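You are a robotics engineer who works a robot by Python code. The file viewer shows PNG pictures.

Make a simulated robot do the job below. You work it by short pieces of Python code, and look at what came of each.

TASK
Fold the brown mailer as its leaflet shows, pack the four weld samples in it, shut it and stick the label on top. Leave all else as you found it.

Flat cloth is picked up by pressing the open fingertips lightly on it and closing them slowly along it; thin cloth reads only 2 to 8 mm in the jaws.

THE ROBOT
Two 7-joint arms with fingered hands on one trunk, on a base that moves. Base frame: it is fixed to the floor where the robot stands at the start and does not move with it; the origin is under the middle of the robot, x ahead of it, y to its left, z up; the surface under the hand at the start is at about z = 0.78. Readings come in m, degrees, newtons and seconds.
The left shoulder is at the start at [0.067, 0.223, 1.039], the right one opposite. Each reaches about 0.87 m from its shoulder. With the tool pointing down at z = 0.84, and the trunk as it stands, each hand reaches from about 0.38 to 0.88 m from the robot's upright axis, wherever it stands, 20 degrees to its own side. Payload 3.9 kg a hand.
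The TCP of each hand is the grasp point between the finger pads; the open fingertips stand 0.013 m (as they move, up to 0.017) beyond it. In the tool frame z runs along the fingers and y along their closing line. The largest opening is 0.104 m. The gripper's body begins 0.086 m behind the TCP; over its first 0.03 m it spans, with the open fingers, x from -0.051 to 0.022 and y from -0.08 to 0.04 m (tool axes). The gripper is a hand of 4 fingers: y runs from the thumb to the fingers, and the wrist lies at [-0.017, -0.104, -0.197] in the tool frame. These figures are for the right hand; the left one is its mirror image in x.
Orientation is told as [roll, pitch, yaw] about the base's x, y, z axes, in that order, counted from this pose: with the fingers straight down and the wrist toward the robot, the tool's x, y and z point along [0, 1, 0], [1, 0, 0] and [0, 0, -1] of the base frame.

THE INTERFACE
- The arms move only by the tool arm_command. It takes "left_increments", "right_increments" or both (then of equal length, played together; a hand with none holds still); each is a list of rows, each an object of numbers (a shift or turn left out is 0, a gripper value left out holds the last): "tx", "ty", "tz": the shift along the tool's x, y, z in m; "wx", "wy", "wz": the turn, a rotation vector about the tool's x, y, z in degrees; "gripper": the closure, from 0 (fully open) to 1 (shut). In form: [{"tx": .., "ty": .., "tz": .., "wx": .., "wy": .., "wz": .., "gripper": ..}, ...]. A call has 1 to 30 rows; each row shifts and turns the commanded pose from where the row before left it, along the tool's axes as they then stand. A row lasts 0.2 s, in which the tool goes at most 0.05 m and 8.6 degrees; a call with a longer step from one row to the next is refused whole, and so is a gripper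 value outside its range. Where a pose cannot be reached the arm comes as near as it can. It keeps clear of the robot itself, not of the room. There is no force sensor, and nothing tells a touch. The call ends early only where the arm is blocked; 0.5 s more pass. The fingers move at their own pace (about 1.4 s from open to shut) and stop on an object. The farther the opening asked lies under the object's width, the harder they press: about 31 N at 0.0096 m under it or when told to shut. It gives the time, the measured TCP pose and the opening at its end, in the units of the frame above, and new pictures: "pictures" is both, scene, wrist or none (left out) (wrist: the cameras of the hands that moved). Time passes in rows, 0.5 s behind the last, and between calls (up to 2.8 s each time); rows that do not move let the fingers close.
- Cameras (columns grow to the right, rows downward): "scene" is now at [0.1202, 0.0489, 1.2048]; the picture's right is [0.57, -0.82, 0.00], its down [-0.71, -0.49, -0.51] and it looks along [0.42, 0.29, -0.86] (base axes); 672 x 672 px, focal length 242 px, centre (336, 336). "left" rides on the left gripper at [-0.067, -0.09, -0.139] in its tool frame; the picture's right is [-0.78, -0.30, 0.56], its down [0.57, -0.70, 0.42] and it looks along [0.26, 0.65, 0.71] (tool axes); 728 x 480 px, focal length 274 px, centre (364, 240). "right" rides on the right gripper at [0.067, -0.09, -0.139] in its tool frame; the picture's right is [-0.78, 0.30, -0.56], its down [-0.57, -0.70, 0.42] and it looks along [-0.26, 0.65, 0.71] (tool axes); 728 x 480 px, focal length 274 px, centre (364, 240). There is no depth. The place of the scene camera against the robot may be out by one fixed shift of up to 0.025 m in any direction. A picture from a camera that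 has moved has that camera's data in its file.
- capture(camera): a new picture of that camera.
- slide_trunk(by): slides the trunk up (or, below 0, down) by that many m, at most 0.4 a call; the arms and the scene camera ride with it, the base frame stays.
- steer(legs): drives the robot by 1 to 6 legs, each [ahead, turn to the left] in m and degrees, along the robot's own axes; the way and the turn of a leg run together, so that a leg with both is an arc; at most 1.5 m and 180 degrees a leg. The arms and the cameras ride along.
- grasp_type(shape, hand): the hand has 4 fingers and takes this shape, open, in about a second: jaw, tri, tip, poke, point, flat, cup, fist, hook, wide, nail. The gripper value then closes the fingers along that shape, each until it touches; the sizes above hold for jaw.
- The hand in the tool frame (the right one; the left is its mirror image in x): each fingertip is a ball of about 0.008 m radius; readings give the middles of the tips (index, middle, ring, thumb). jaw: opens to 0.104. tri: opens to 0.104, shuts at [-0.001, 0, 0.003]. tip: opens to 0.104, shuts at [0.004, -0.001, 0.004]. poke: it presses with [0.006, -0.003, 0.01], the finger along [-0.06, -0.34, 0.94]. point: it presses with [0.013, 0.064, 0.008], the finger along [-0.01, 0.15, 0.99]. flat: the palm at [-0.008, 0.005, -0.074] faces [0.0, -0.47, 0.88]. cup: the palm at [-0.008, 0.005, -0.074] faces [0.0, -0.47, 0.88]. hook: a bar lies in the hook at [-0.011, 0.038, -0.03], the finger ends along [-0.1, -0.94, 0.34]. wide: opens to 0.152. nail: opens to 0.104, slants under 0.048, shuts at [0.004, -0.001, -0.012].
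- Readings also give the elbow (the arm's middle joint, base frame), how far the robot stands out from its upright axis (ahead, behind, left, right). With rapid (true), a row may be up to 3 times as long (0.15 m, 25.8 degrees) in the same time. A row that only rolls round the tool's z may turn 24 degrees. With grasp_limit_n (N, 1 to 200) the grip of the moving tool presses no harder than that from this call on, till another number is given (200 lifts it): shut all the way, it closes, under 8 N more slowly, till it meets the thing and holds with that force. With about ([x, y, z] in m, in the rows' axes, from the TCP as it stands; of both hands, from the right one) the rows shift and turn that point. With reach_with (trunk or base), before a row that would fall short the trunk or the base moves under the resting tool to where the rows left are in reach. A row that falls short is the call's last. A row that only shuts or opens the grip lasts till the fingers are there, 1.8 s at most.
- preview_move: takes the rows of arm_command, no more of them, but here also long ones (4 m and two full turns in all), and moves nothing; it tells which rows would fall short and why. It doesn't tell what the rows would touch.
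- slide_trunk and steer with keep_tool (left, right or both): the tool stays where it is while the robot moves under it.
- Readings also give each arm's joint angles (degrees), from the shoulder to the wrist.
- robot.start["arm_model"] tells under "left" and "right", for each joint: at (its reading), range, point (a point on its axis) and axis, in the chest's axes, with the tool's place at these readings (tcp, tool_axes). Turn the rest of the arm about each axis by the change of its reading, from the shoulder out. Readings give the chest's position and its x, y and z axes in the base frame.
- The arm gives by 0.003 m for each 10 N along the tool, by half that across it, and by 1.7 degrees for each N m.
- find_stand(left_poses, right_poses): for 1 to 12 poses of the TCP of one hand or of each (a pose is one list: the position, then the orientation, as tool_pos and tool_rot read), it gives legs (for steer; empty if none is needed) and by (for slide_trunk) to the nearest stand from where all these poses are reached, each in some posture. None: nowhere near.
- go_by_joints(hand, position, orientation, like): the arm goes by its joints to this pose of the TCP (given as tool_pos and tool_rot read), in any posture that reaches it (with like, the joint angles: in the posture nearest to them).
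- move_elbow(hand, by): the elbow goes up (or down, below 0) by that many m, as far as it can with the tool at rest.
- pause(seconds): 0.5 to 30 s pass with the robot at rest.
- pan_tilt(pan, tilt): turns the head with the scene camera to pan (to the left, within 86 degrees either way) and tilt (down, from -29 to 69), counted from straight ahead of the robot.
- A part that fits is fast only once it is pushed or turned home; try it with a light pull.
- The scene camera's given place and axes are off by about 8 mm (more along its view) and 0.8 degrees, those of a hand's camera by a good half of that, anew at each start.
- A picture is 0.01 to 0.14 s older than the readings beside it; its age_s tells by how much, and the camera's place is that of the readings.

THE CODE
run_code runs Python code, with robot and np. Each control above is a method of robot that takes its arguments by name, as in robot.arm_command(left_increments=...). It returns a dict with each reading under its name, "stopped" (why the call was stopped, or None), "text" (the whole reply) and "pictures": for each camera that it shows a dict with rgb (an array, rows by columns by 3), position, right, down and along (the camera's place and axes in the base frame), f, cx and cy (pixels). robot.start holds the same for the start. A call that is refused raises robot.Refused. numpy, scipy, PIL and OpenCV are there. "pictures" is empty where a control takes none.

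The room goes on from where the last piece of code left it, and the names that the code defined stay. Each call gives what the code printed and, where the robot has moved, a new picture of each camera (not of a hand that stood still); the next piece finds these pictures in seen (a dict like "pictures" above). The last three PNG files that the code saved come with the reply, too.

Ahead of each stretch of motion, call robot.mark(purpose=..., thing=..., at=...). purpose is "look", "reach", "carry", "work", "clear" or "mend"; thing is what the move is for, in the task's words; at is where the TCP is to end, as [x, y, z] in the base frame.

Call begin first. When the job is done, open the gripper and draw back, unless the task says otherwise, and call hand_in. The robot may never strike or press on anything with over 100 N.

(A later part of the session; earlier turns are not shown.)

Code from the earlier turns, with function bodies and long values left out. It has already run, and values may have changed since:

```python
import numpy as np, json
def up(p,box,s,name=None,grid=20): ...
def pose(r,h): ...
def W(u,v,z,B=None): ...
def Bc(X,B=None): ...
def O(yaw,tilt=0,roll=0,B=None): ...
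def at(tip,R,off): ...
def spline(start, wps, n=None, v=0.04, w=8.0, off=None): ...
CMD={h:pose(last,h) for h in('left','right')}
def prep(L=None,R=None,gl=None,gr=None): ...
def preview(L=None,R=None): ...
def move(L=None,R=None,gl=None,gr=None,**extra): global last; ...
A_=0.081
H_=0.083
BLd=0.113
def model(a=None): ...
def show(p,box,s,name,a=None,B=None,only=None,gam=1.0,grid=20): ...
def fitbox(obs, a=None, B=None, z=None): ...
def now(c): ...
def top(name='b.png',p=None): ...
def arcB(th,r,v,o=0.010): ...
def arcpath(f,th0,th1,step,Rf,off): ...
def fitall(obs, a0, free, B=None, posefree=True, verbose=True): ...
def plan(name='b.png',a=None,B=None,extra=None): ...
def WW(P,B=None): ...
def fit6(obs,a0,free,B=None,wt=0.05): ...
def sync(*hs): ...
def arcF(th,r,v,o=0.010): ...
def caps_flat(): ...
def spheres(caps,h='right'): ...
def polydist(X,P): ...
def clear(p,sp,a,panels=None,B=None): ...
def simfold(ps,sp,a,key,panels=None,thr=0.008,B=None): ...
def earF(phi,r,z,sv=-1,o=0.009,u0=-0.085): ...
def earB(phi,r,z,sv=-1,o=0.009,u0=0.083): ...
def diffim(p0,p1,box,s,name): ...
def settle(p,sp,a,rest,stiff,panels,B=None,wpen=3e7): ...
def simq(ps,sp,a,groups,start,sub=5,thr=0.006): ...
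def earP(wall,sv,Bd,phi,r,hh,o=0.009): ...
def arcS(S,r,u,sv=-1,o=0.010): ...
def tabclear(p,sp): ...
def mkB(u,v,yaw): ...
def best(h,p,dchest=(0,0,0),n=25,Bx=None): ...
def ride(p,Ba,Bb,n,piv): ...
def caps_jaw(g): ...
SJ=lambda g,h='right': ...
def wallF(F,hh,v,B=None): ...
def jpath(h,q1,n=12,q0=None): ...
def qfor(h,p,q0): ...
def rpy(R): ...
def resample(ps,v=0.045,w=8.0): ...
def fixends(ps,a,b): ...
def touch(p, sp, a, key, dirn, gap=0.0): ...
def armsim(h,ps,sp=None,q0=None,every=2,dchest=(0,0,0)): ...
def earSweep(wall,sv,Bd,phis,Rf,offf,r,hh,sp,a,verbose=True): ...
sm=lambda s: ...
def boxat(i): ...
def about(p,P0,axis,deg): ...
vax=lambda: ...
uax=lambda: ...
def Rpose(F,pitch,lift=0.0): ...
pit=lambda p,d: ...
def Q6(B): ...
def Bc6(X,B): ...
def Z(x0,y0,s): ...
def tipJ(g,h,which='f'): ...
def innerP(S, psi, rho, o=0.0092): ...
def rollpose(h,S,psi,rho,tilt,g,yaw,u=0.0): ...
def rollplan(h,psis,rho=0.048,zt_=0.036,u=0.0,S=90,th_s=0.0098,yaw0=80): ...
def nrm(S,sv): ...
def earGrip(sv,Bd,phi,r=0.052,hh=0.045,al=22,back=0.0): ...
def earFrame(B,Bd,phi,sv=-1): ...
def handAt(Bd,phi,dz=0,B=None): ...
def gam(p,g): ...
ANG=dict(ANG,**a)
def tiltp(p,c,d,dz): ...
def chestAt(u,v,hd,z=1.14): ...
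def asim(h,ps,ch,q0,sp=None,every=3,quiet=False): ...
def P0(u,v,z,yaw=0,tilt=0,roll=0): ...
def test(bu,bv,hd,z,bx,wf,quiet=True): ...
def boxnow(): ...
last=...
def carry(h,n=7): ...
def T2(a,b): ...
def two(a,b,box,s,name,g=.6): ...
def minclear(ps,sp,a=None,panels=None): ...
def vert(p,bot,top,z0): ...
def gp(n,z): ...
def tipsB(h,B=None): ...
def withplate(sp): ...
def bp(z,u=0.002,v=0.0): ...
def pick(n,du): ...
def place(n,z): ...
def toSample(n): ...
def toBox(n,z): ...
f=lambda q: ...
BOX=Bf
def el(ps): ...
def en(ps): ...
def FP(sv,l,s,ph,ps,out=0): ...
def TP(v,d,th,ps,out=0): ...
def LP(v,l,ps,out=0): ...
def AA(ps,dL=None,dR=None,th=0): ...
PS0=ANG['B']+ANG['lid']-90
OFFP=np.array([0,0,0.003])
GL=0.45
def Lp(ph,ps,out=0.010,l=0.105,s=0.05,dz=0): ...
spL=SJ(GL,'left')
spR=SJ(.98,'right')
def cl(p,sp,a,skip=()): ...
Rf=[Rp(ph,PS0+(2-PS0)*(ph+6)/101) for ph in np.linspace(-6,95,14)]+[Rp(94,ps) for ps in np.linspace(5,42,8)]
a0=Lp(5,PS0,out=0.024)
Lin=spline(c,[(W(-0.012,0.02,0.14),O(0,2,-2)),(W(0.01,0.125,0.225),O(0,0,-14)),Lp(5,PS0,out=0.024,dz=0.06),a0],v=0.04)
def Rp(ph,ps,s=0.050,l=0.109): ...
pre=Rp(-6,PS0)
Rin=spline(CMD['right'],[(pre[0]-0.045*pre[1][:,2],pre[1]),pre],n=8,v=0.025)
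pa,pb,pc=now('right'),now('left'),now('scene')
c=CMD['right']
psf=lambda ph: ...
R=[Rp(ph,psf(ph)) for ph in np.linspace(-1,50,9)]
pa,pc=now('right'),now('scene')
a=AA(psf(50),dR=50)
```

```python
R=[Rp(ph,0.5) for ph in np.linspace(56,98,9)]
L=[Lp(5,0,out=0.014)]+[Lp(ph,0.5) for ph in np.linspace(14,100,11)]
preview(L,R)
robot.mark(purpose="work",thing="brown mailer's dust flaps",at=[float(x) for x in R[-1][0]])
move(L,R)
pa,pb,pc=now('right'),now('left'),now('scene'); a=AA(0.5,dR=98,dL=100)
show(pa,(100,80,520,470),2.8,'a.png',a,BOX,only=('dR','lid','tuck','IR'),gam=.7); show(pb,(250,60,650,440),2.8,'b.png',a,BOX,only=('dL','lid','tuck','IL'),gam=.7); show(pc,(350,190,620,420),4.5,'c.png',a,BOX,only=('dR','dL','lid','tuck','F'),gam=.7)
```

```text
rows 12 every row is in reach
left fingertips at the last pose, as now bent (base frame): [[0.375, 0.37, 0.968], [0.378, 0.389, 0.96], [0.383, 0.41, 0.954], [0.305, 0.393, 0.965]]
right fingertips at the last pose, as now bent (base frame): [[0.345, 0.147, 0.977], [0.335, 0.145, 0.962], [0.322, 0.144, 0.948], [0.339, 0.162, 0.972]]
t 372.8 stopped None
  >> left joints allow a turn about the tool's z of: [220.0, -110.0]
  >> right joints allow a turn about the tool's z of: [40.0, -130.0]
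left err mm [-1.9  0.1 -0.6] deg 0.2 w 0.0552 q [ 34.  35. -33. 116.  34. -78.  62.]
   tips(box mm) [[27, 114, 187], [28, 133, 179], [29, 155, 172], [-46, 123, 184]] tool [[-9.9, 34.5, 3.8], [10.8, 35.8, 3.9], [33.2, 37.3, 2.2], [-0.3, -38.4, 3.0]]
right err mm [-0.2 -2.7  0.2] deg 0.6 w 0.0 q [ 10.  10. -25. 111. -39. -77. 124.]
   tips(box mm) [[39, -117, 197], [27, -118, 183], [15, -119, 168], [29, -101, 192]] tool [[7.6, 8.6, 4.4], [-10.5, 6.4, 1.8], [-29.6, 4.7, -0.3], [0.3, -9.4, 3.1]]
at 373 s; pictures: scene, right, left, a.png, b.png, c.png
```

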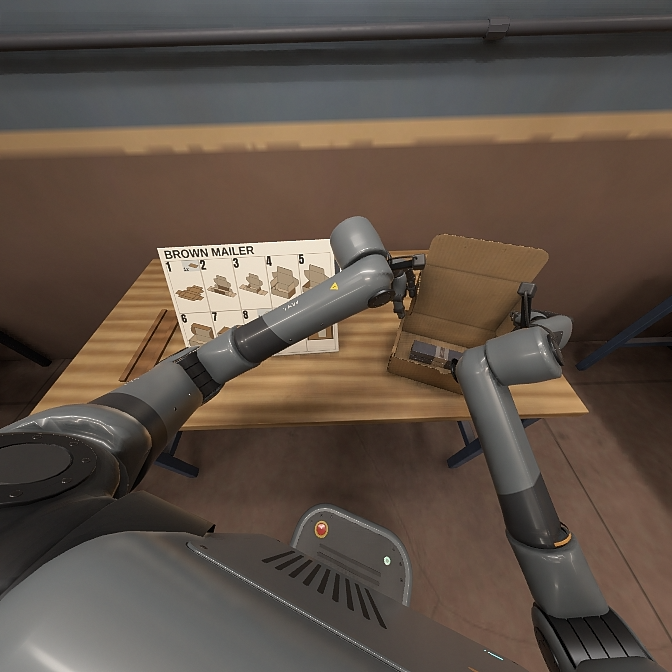

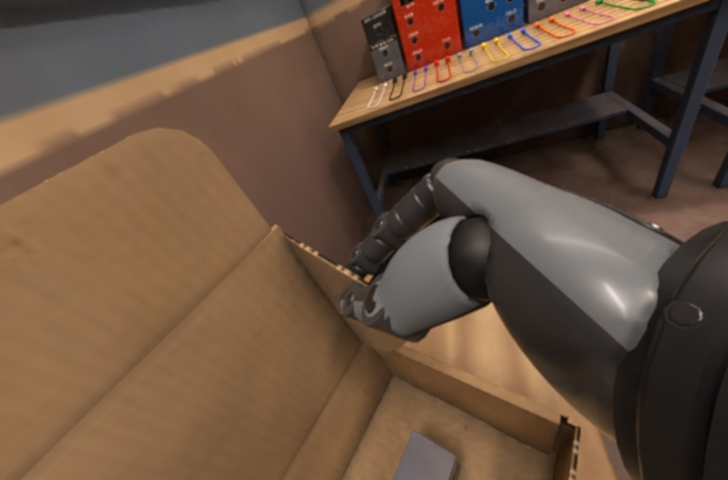

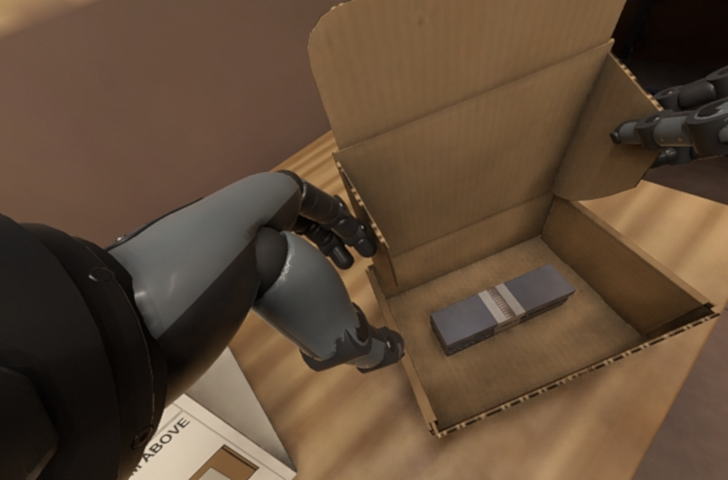

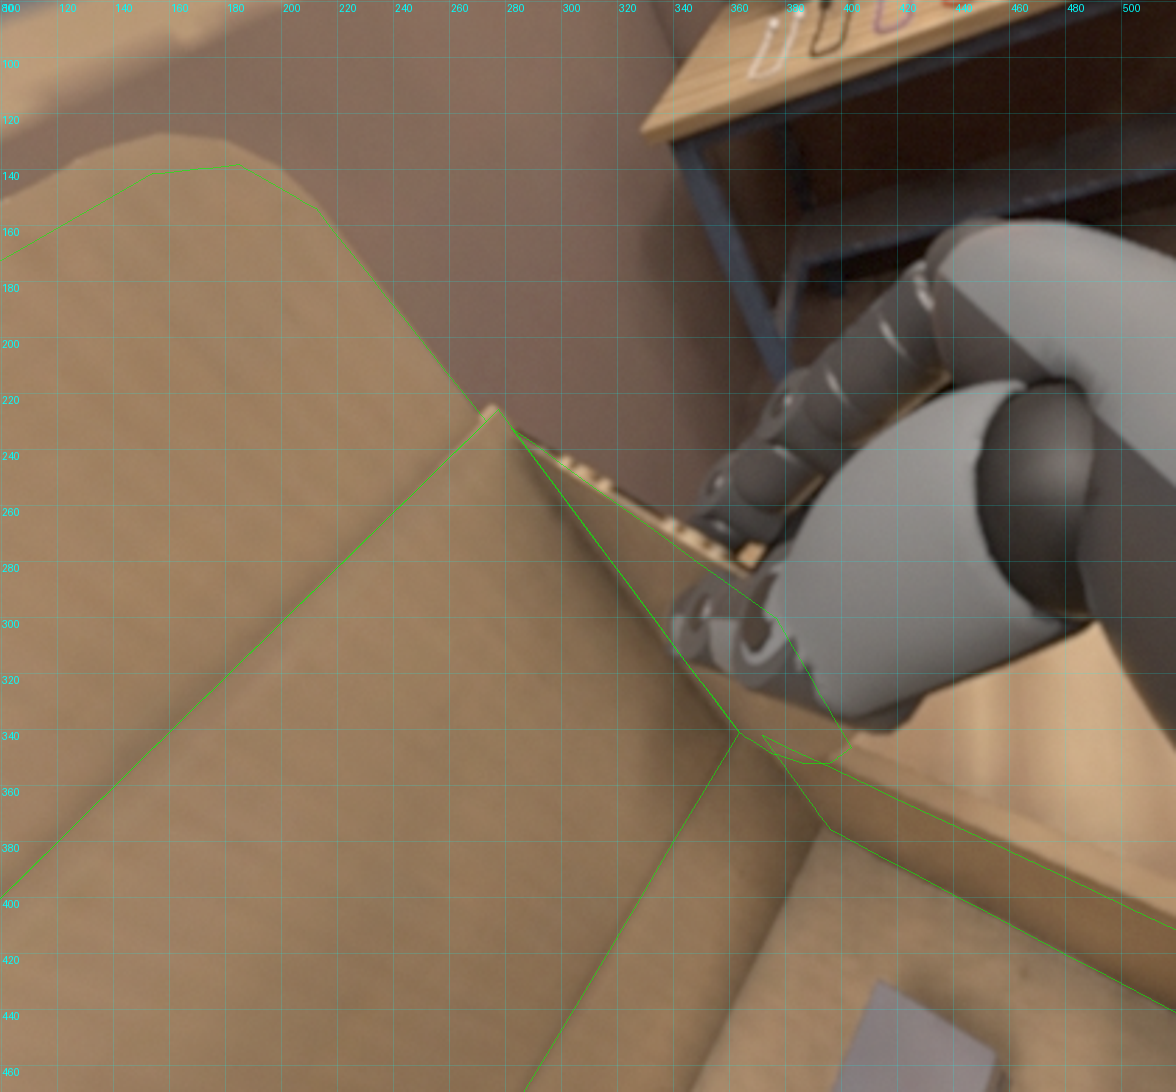

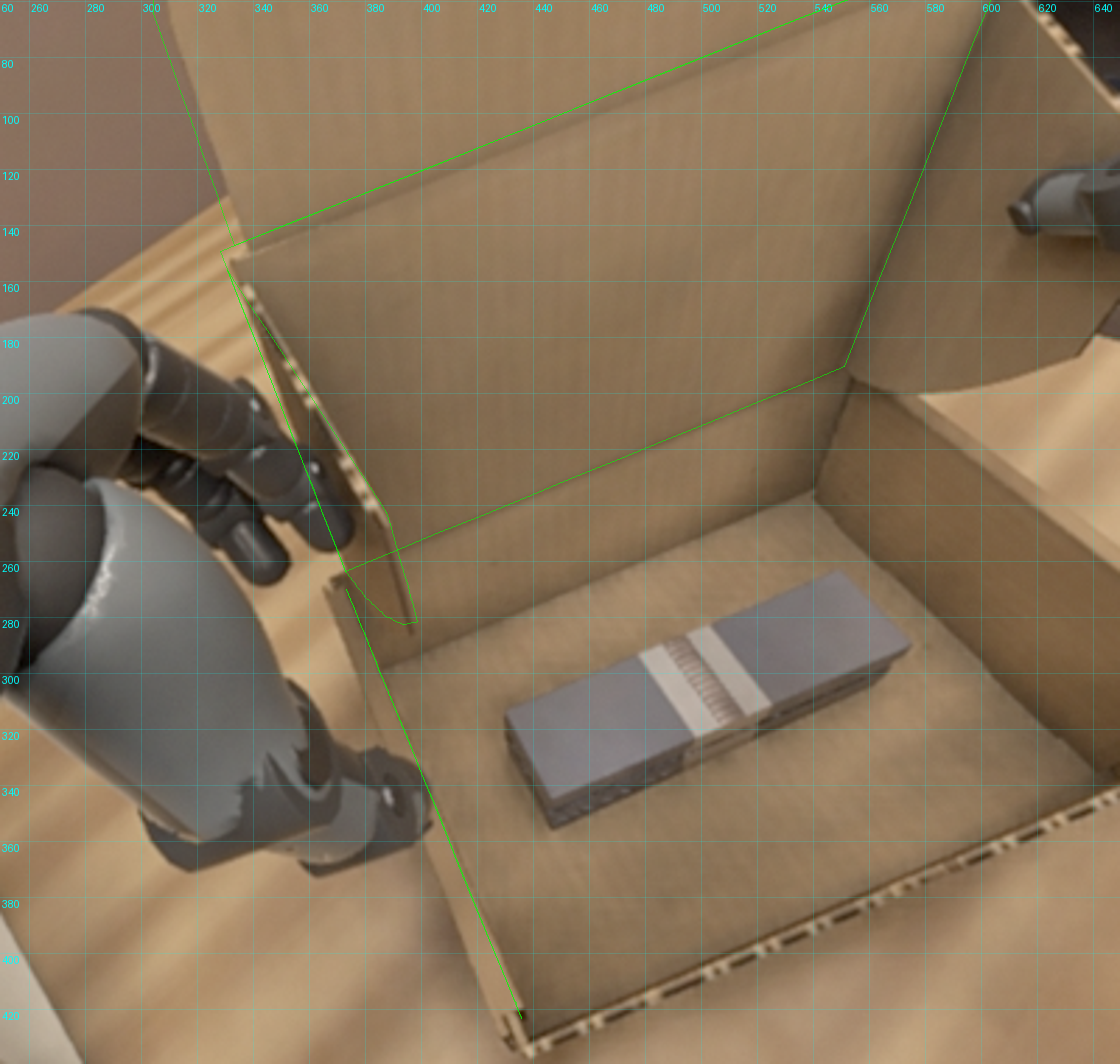

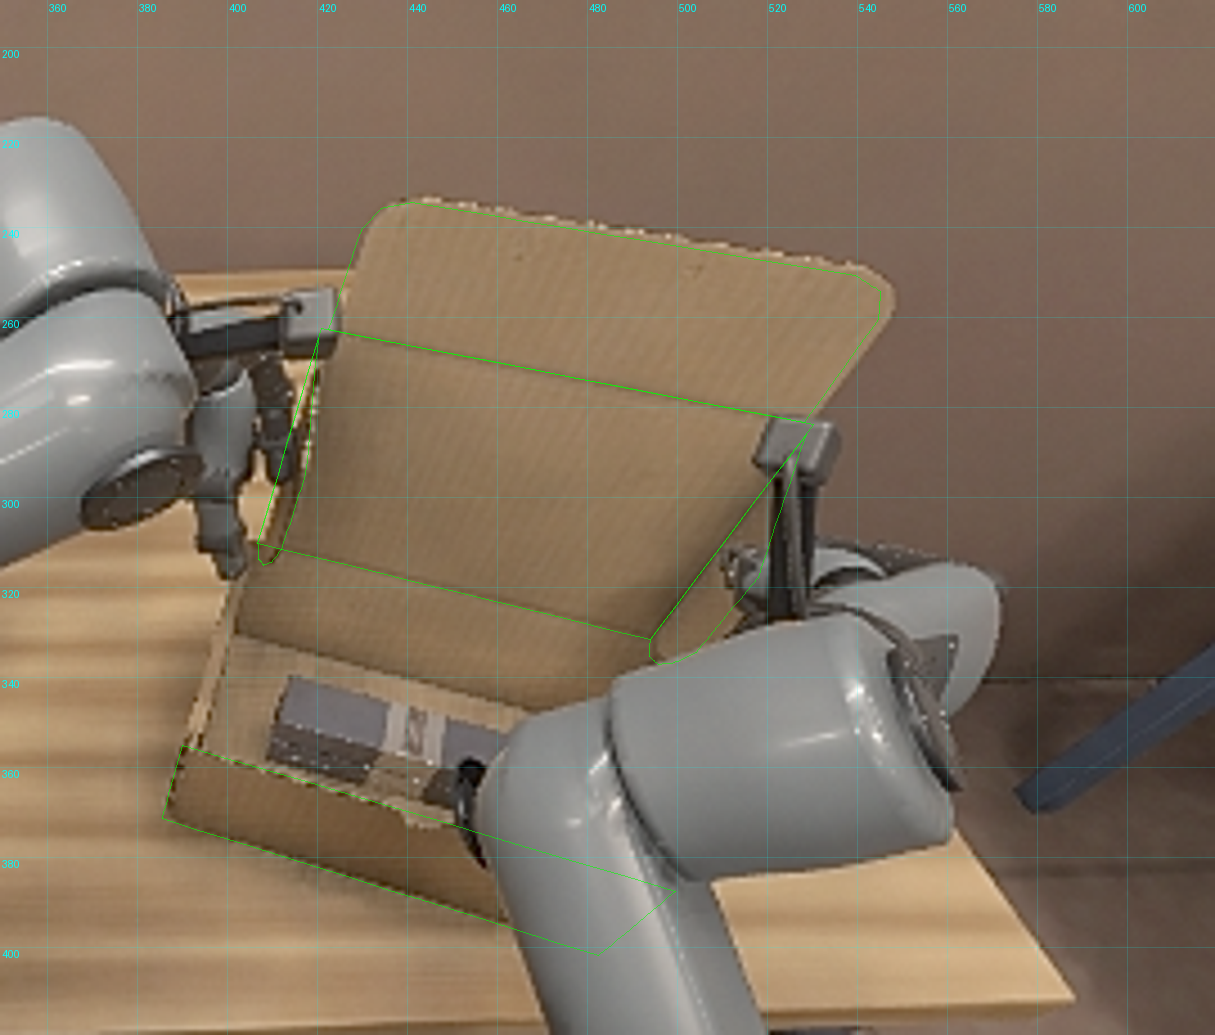

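```python
TK=0.075
def Rp(ph,ps,s=0.050,l=0.109):
    roll=np.interp(ph,[-7,50,95],[76,60,58])+np.interp(ps,[2,42],[0,13])
    return at(FP(-1,l,s,ph,ps,0.001),O(-np.interp(ph,[-7,30,95],[3,33,74]),0,roll),OFFP)
pss=np.linspace(4,42,10)
R=[Rp(np.interp(ps,[0,25,42],[98,98,96]),ps) for ps in pss]; L=[Lp(np.interp(ps,[0,25,42],[100,99,97]),ps) for ps in pss]
armsim('right',R,every=3); print(cl(R[-1],spR,AA(42,dR=96),skip=('dR',)),cl(L[-1],spL,AA(42,dL=97),skip=('dL',)))
r=robot.preview_move(**prep(L,R)[1]); print(r['text'].split('\n')[0])
if 'every row' in r['text']:
    robot.mark(purpose="work",thing="brown mailer's lid",at=[float(x) for x in R[-1][0]])
    move(L,R)
    pa,pb,pc=now('right'),now('left'),now('scene'); a=AA(42,dR=96,dL=97)
    show(pa,(100,80,520,470),2.8,'a.png',a,BOX,only=('dR','lid','tuck','IR'),gam=.7); show(pb,(250,60,650,440),2.8,'b.png',a,BOX,only=('dL','lid','tuck','IL'),gam=.7); show(pc,(350,190,620,420),4.5,'c.png',a,BOX,only=('dR','dL','lid','tuck','F'),gam=.7)
```

```text
right 0 [9, 10, -26, 112, -40, -76, 124] err 0.0 margin 32 wrist [-0.18  0.1   0.28] leaf 360
right 3 [3, 12, -28, 114, -45, -71, 131] err 0.0 margin 30 wrist [-0.2   0.11  0.25] leaf 363
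right 6 [-3, 14, -30, 114, -51, -65, 140] err 0.0 margin 30 wrist [-0.22  0.12  0.22] leaf 362
right 9 [-8, 16, -31, 111, -58, -60, 151] err 0.0 margin 21 wrist [-0.24  0.13  0.18] leaf 358
[('SR', 11, 'ring'), ('IR', 12, 'ring'), ('eFR', 13, 'ring')] [('lid', 16, 'idx2'), ('tuck', 23, 'idx1'), ('SL', 29, 'mid')]
every row is in reach
t 375.3 stopped None
  >> left joints allow a turn about the tool's z of: [230.0, -100.0]
  >> right joints allow a turn about the tool's z of: [60.0, -240.0]
left err mm [-3.6 -0.6  1.2] deg 0.2 w 0.0568 q [ 21.  37. -37. 124.  24. -74.  64.]
   tips(box mm) [[-29, 116, 127], [-30, 135, 120], [-28, 157, 113], [-104, 125, 125]] tool [[-10.0, 36.2, 4.5], [10.8, 35.8, 3.9], [33.2, 37.3, 2.2], [-0.3, -38.4, 3.0]]
right err mm [-1.9 -1.1  3.8] deg 0.6 w 0.0004 q [ -7.  17. -32. 112. -58. -61. 152.]
   tips(box mm) [[-23, -116, 141], [-31, -118, 125], [-41, -117, 107], [-32, -101, 134]] tool [[7.4, 8.0, 5.1], [-10.4, 7.2, 2.0], [-30.4, 3.8, -0.4], [-0.4, -9.3, 3.0]]
at 375 s; pictures: scene, right, left, a.png, b.png, c.png
```

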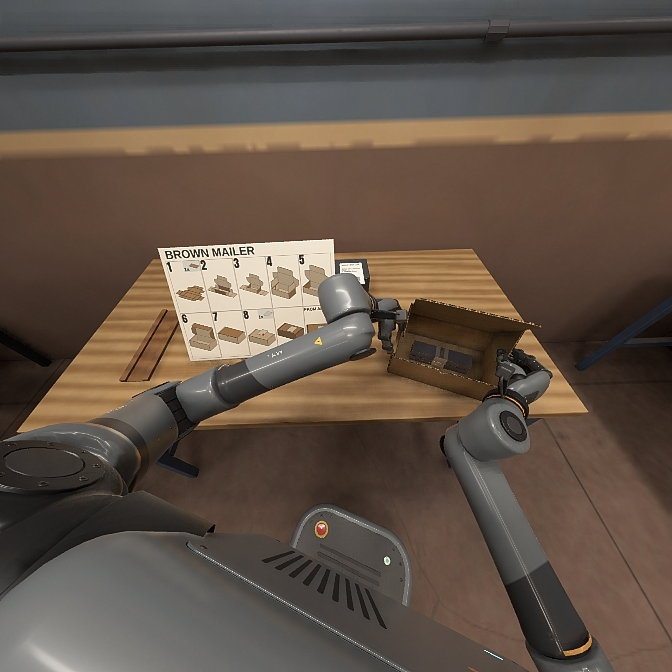

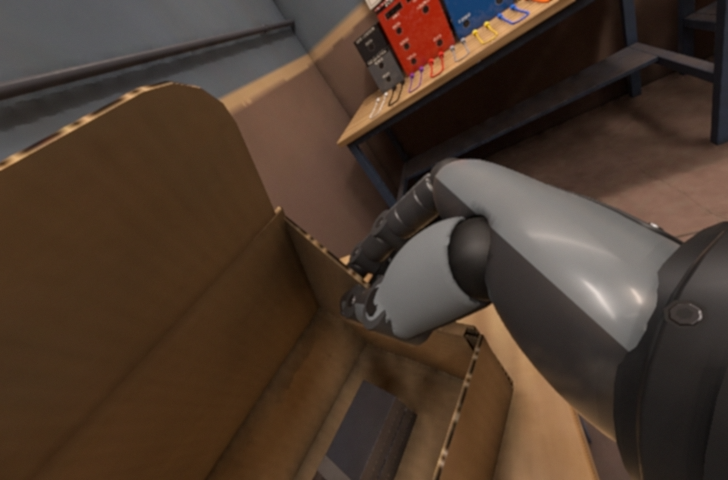

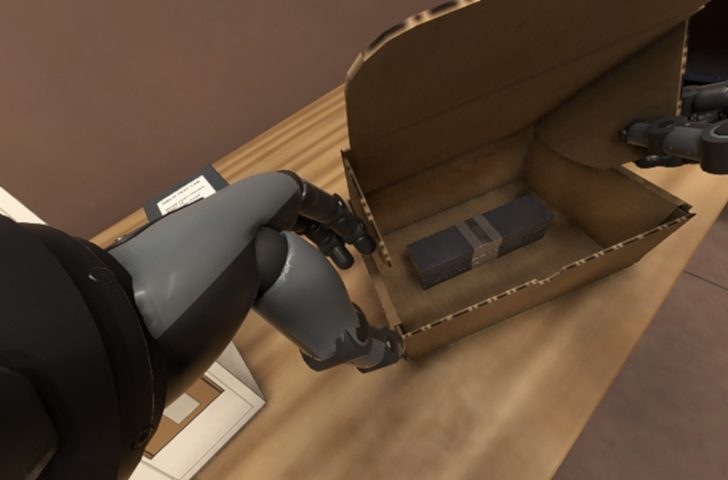

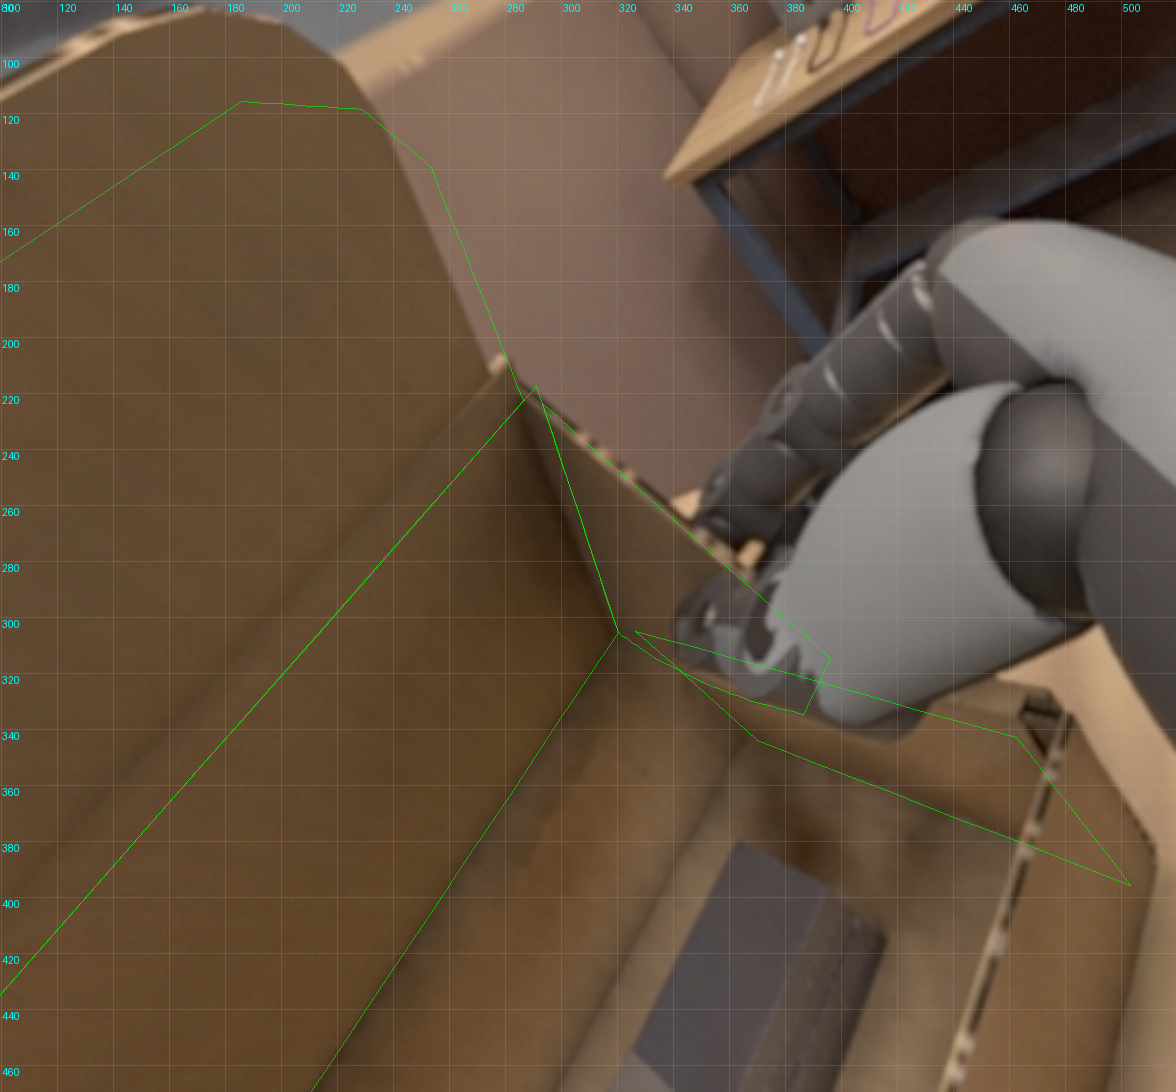

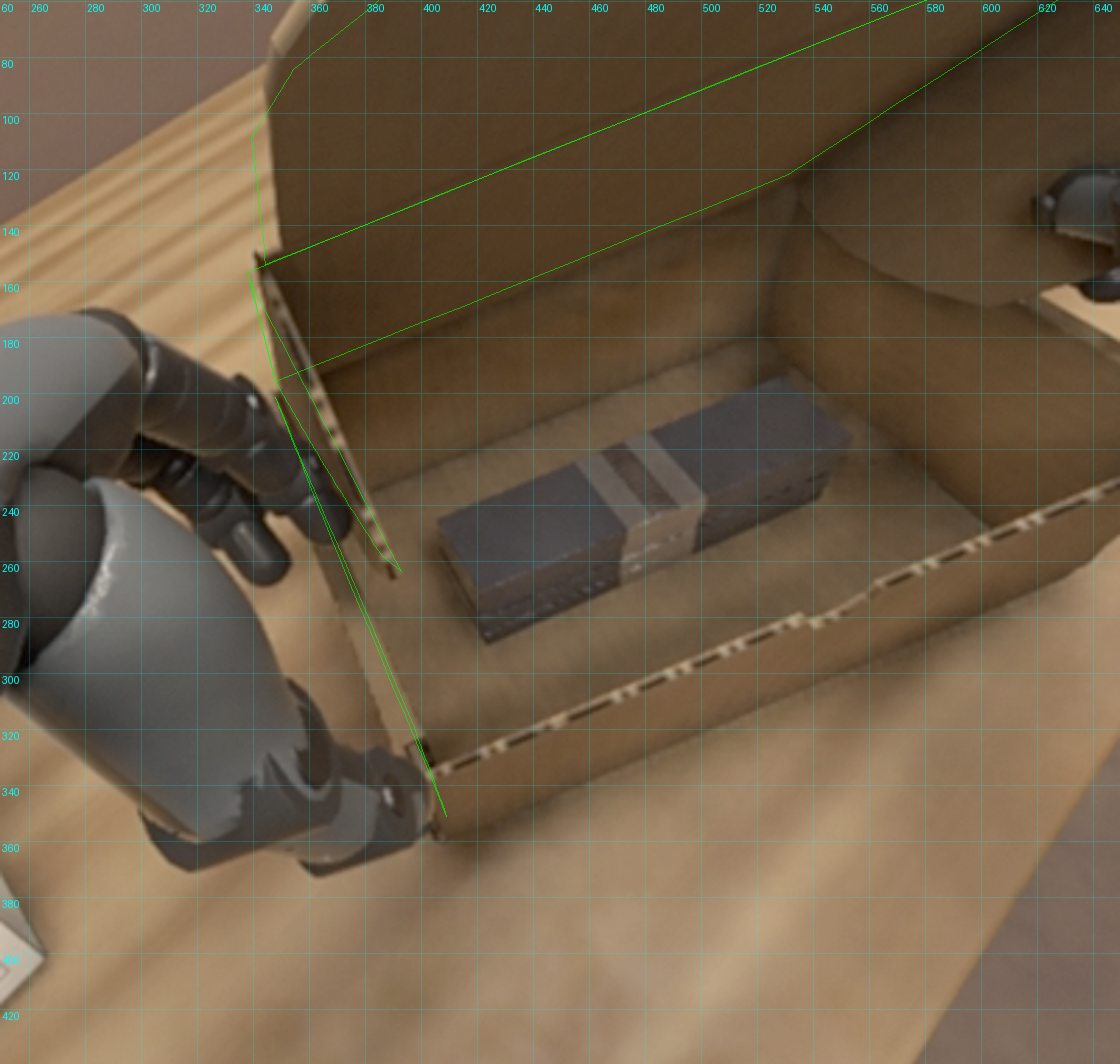

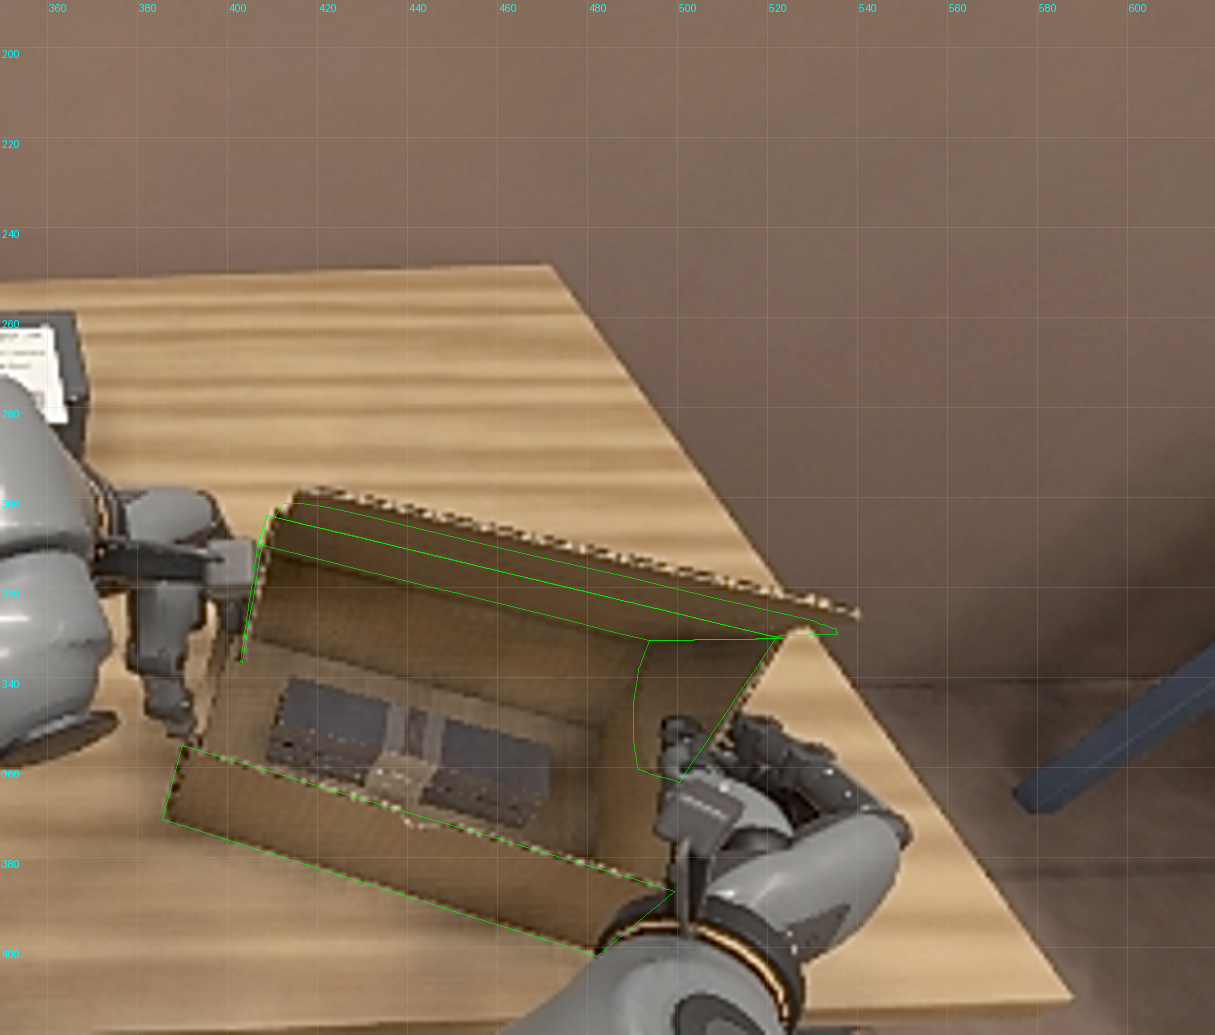

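```python
obs=[(pa,(279,209),'lid',1),(pb,(342,151),'lid',2),(pc,(410.5,303),'lid',2),(pb,(403.5,336),'F',2),(pb,(691,213),'F',1),(pa,(481,336),'F',1),(pc,(391.5,356),'F',2),(pa,(322,305),'lid',0),(pb,(533,126),'lid',0)]
_,af=fitall(obs,AA(40,dR=96,dL=97),['B','lid','F'],posefree=False); PS=af['B']+af['lid']-90; print(PS)
MIDL=np.array([.0108,.036,.0039])
def Lt(th,ps,gap=0.0,v=0.07,d=0.045):
    Rm=O(0,np.interp(th+ps,[40,110,180],[0,18,30]),-8); p=at(TP(v,d,th,ps,0.010),Rm,MIDL)
    n=TP(v,d,th,ps,0)-TP(v,d,th,ps,1.0); p=touch((p[0]-n*0.01,p[1]),spL,AA(ps,93,93,th),'tuck',n); return (p[0]-n*gap,p[1])
for th,ps in [(0,40),(20,40),(45,40),(70,40),(90,42),(107,45),(107,55),(107,65),(107,70)]:
    p=Lt(th,ps); print(th,ps,np.round(Bc(p[0]),3),cl(p,spL,AA(ps,93,93,th)))
c=CMD['left']; b=Bc(c[0]); a=AA(PS,93,96)
t0=Lt(0,PS,0.012)
Lin=spline(c,[(W(b[0]-.002,b[1]+0.018,b[2]+0.02),c[1]),(W(-0.062,0.155,0.225),O(0,0,-17)),(t0[0]+vax()*0.04+[0,0,0.018],O(0,0,-11)),t0],v=0.035)
print([cl(p,spL,a)[0] for p in Lin])
Lf=[Lt(th,PS) for th in np.linspace(2,66,9)]
armsim('left',Lin+Lf,spL,every=3); preview(Lin+Lf,None)
for th in (55,62,68,75): print(th,cl(pose(last,'right'),spR,AA(PS,93,96,th),skip=('dR','SR','IR','eFR','F','lid')))
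```

```text
box in B0 [0.0043 0.0697 0.    ] -27.05 {'B': np.float64(92.6), 'lid': np.float64(36.5), 'F': np.float64(88.0)} res [ 5.3  1.9 -7.2 -2.4 -1.1 -0.8 -8.4 -1.3  3.8 -1.7  0.8  2.3 -1.3 -1.3
  1.4  1.4  1.4 -2. ]
39.12603744772713
0 40 [-0.076  0.06   0.248] [('tuck', 0, 'mid'), ('lid', 36, 'mid'), ('dL', 47, 'ring')]
20 40 [-0.088  0.059  0.235] [('tuck', 0, 'mid'), ('lid', 36, 'mid'), ('dL', 47, 'ring')]
45 40 [-0.098  0.059  0.213] [('tuck', 0, 'mid'), ('lid', 36, 'mid'), ('dL', 46, 'ring')]
70 40 [-0.099  0.058  0.19 ] [('tuck', 0, 'mid'), ('lid', 33, 'ring'), ('dL', 38, 'ring')]
90 42 [-0.096  0.058  0.168] [('tuck', 0, 'mid'), ('lid', 28, 'idx'), ('dL', 28, 'ring')]
107 45 [-0.091  0.058  0.148] [('tuck', 0, 'mid'), ('dL', 18, 'ring'), ('lid', 22, 'idx2')]
107 55 [-0.102  0.058  0.121] [('tuck', 0, 'mid'), ('dL', 18, 'ring'), ('lid', 18, 'idx2')]
107 65 [-0.108  0.057  0.094] [('tuck', 0, 'mid'), ('lid', 13, 'idx2'), ('F', 16, 'ring')]
107 70 [-0.109  0.057  0.079] [('tuck', 0, 'mid'), ('F', 4, 'ring'), ('lid', 10, 'idx2')]
[('dL', 16, 'idx'), ('dL', 21, 'idx'), ('lid', 27, 'idx'), ('tuck', 23, 'idx'), ('tuck', 22, 'idx'), ('tuck', 22, 'mid'), ('tuck', 12, 'mid')]
left 0 [22, 39, -33, 126, 29, -76, 62] err 0.0 margin 18 wrist [-0.04  0.36  0.33] leaf 102
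left 3 [37, 39, -30, 128, 37, -94, 64] err 0.0 margin 16 wrist [-0.05  0.33  0.43] leaf 136
left 6 [52, 29, -44, 120, 32, -102, 71] err 0.0 margin 13 wrist [-0.1   0.24  0.45] leaf 196
left 9 [47, 31, -48, 126, 24, -101, 75] err 0.0 margin 14 wrist [-0.13  0.25  0.42] leaf 196
left 12 [44, 33, -55, 129, 14, -97, 78] err 0.0 margin 15 wrist [-0.16  0.26  0.39] leaf 199
left 15 [41, 35, -61, 130, 2, -92, 82] err 0.0 margin 14 wrist [-0.18  0.27  0.35] leaf 202
rows 16 every row is in reach
left fingertips at the last pose, as now bent (base frame): [[0.273, 0.323, 0.984], [0.277, 0.344, 0.981], [0.281, 0.365, 0.981], [0.204, 0.343, 0.962]]
55 [('tuck', 21, 'thenar'), ('eBR', 54, 'ring'), ('base', 98, 'ring')]
62 [('tuck', 13, 'thenar'), ('eBR', 54, 'ring'), ('base', 98, 'ring')]
68 [('tuck', 7, 'thenar'), ('eBR', 54, 'ring'), ('base', 98, 'ring')]
75 [('tuck', 1, 'th2'), ('eBR', 54, 'ring'), ('base', 98, 'ring')]
at 375 s; pictures: scene
```

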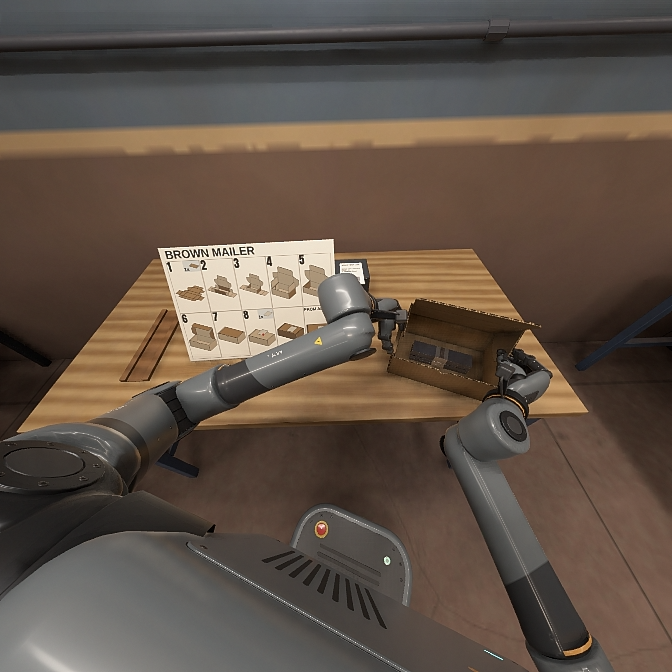

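```python
ANG['B']=91; ANG['F']=87.5; HG=np.array([A_+H_*np.cos(np.radians(ANG['B'])),0,H_]); PS=39.5
t0=Lt(0,PS,0.012); c=CMD['left']; b=Bc(c[0])
Lin=spline(c,[(W(b[0]-.002,b[1]+0.018,b[2]+0.02),c[1]),(W(-0.064,0.155,0.225),O(0,0,-17)),(t0[0]+vax()*0.04+[0,0,0.018],O(0,0,-11)),t0],v=0.035)
Lf=[Lt(th,PS) for th in np.linspace(2,64,9)]
robot.mark(purpose="reach",thing="brown mailer's tuck flap",at=[float(x) for x in t0[0]])
move(Lin,None)
robot.mark(purpose="work",thing="brown mailer's tuck flap",at=[float(x) for x in Lf[-1][0]])
move(Lf,None)
pa,pb,pc=now('right'),now('left'),now('scene'); a=AA(PS,93,96,64)
show(pa,(0,80,520,480),2.3,'a.png',a,BOX,only=('dR','lid','tuck','F'),gam=.7); show(pb,(200,0,728,440),2.3,'b.png',a,BOX,only=('dL','lid','tuck','F'),gam=.7); show(pc,(350,220,620,450),4.5,'c.png',a,BOX,only=('dR','dL','lid','tuck','F'),gam=.7)
```

```text
t 377.8 stopped None
  >> left joints allow a turn about the tool's z of: [240.0, -90.0]
left err mm [-1.9 -0.3 -0.9] deg 0.4 w 0.0568 q [  51.   30.  -44.  122.   32. -103.   73.]
   tips(box mm) [[-36, 50, 252], [-34, 70, 251], [-33, 92, 249], [-109, 59, 253]] tool [[-9.6, 34.5, 4.9], [10.8, 35.8, 3.9], [33.2, 37.3, 2.2], [-0.3, -38.4, 3.0]]
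right err mm [-2.3 -1.   3.4] deg 0.4 w 0.0 q [ -7.  17. -32. 112. -58. -61. 152.]
   tips(box mm) [[-23, -116, 140], [-32, -116, 124], [-41, -116, 106], [-32, -101, 134]] tool [[7.4, 8.0, 5.1], [-10.8, 5.8, 2.5], [-30.4, 2.9, 0.4], [-0.4, -9.3, 3.0]]
t 380.0 stopped None
  >> left joints allow a turn about the tool's z of: [270.0, -30.0]
left err mm [ 0.4 -0.5  4.6] deg 1.2 w 0.0567 q [ 42.  36. -62. 131.   2. -94.  83.]
   tips(box mm) [[-65, 49, 210], [-64, 68, 207], [-66, 91, 206], [-137, 56, 187]] tool [[-9.9, 36.0, 3.9], [9.5, 37.1, 4.3], [32.8, 36.3, 1.6], [-0.3, -38.4, 3.0]]
right err mm [-1.7 -0.2 -5.1] deg 0.7 w 0.0 q [ -7.  17. -32. 111. -58. -61. 152.]
   tips(box mm) [[-23, -116, 132], [-31, -115, 116], [-41, -114, 99], [-30, -100, 125]] tool [[7.4, 8.0, 5.1], [-10.5, 5.4, 2.5], [-29.4, 1.6, 0.3], [0.2, -8.6, 4.2]]
at 380 s; pictures: scene, right, left, a.png, b.png, c.png
```

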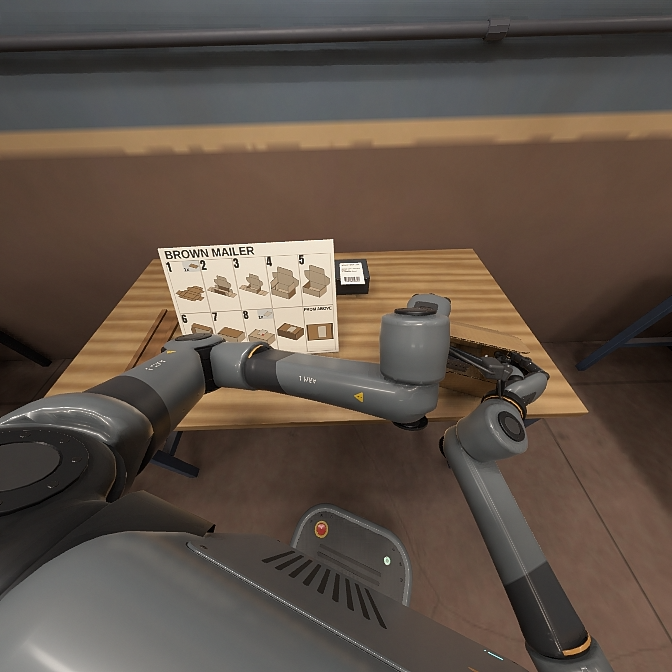

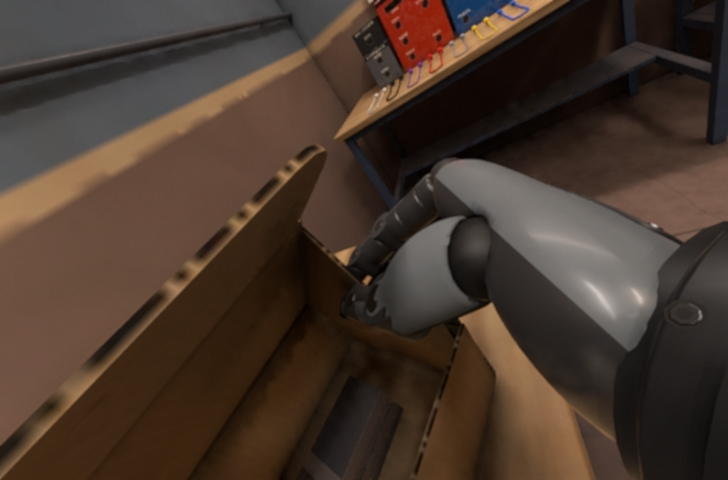

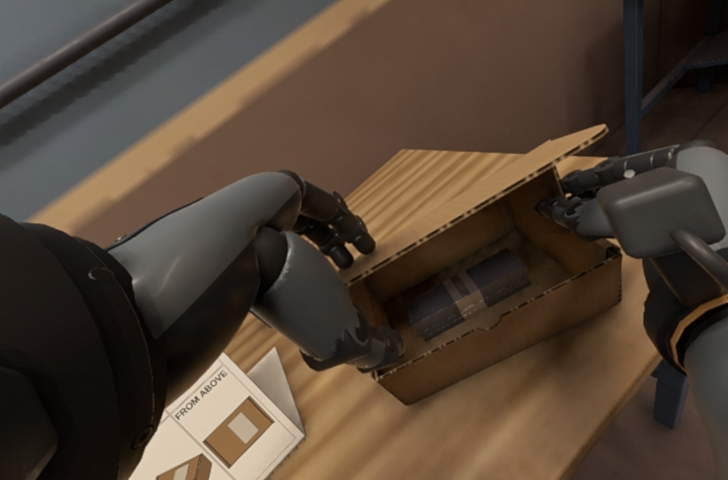

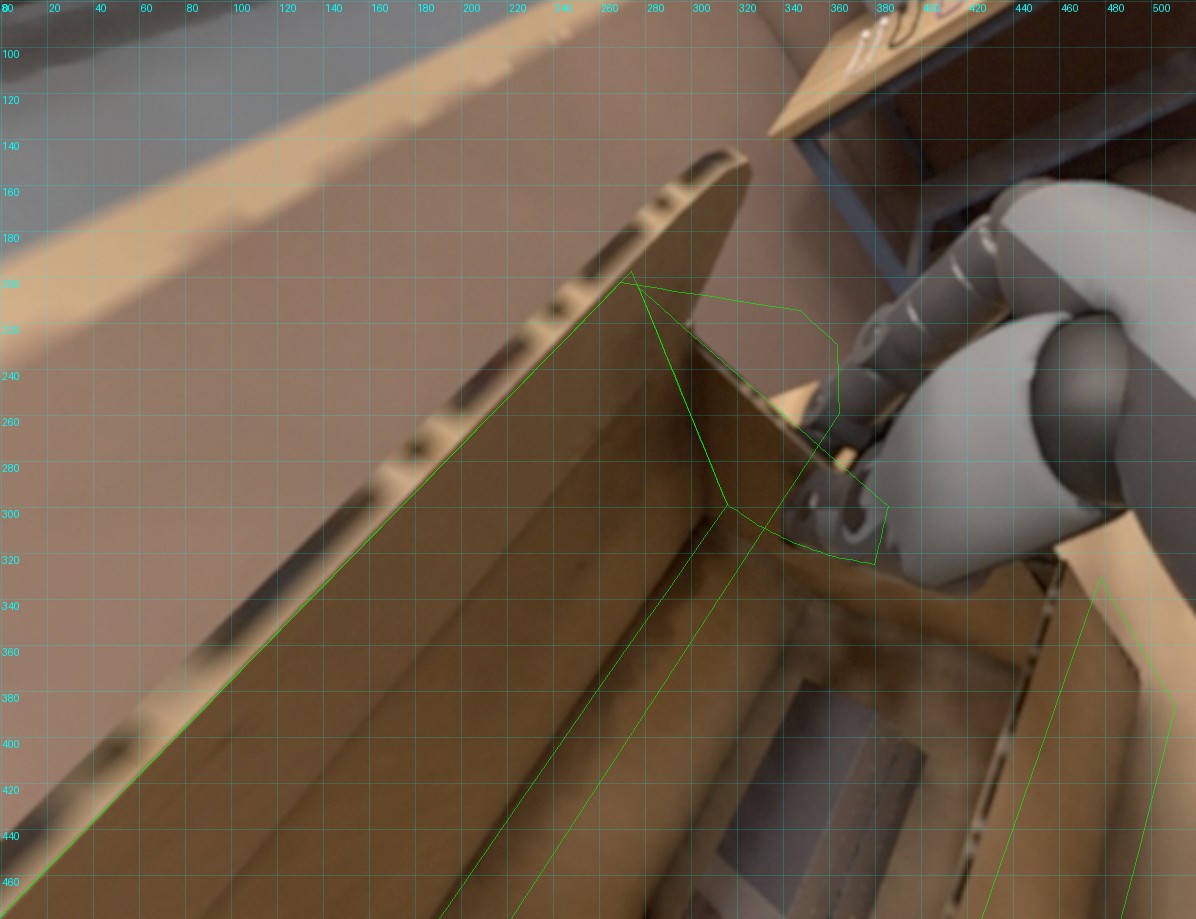

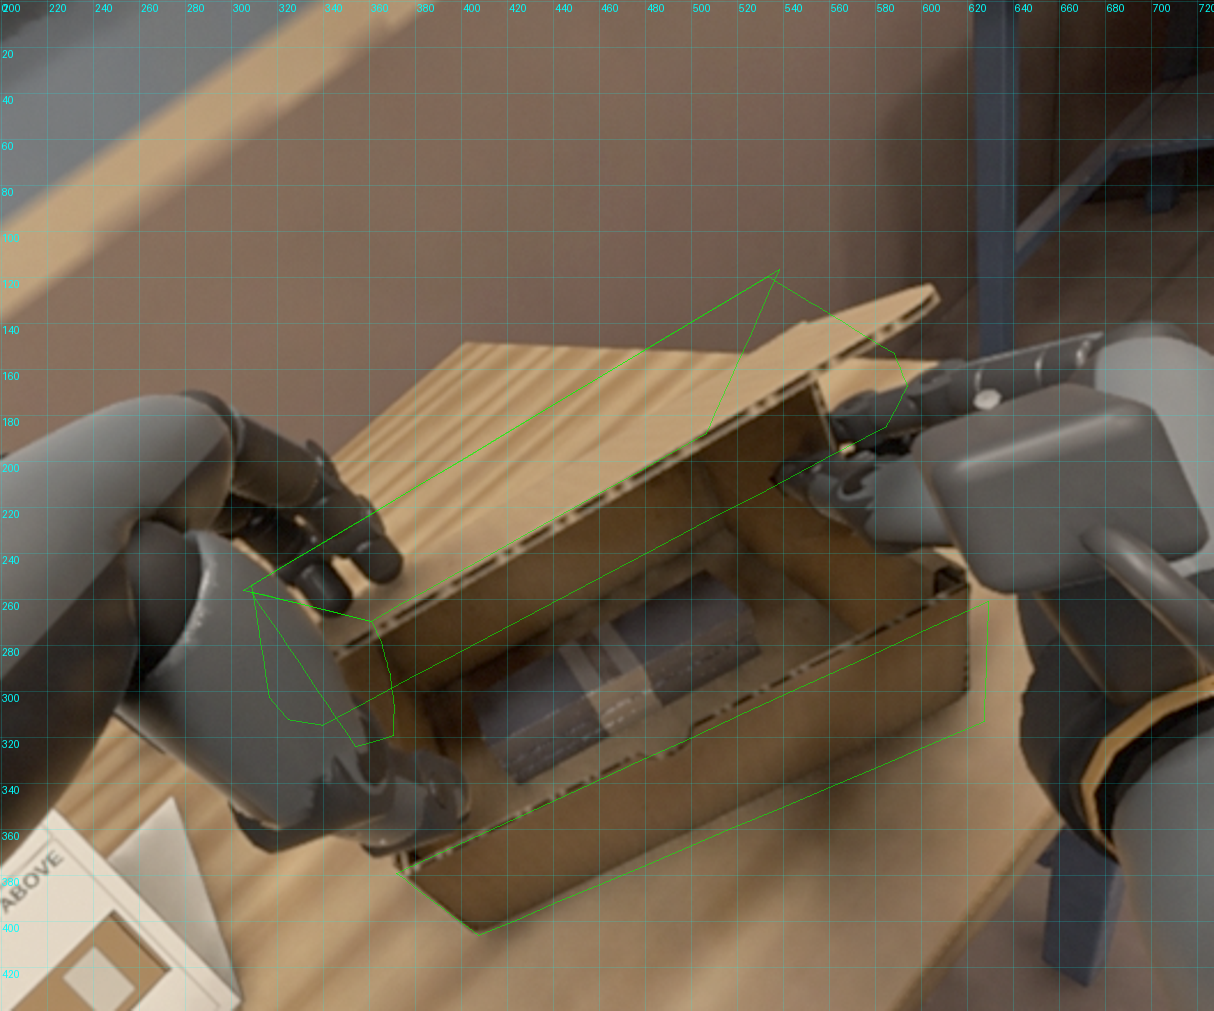

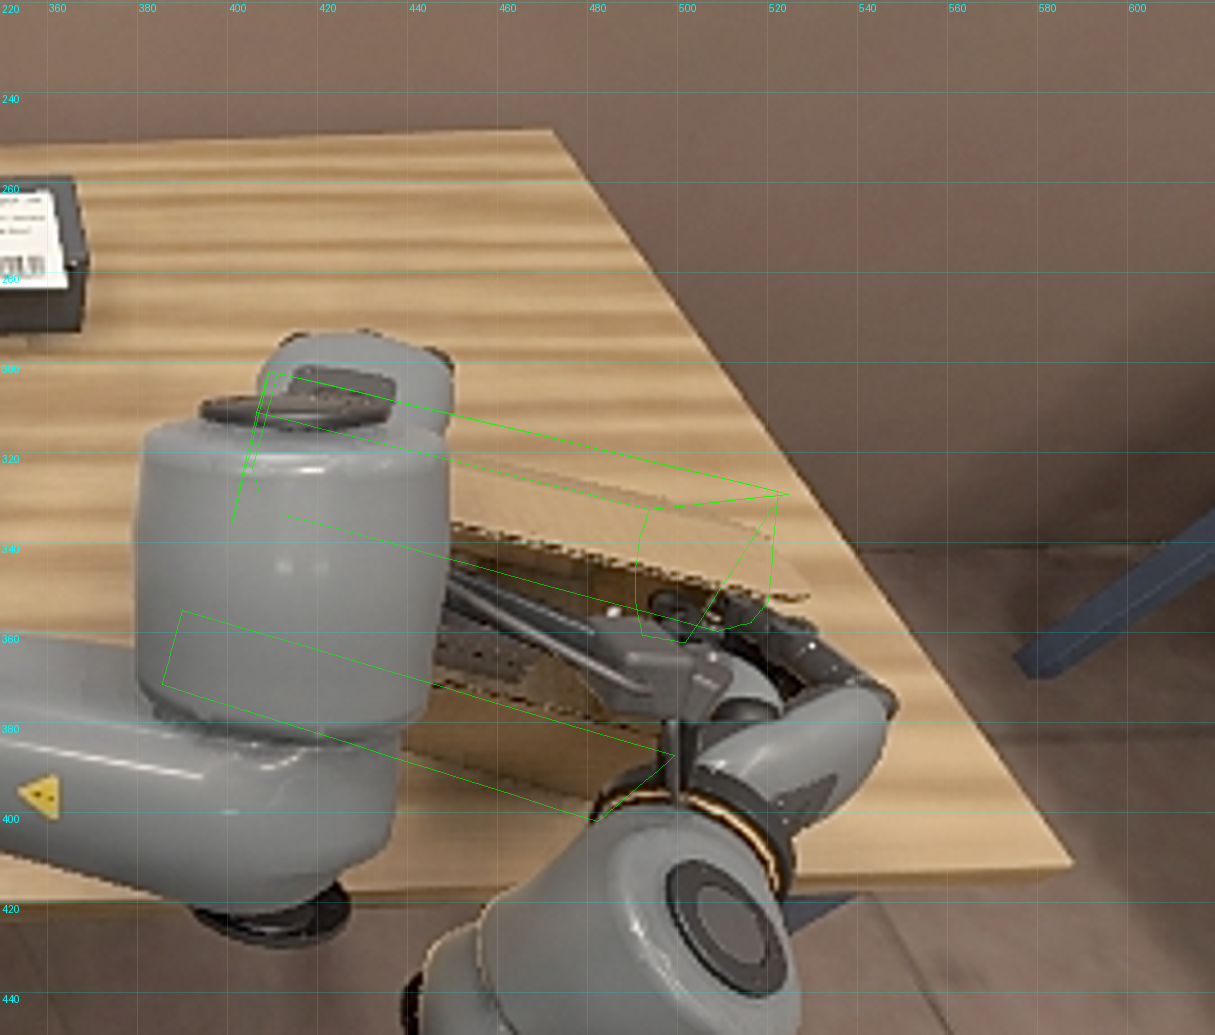

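```python
print('cam distance',np.linalg.norm(pa['position']-pb['position']))
up(gam(pb,.5),(330,100,660,420),4,'a.png',grid=20); up(gam(pa,.5),(240,120,540,480),3.5,'b.png',grid=20)
```

```text
cam distance 0.1293877900394604
at 380 s; pictures: a.png, b.png
```

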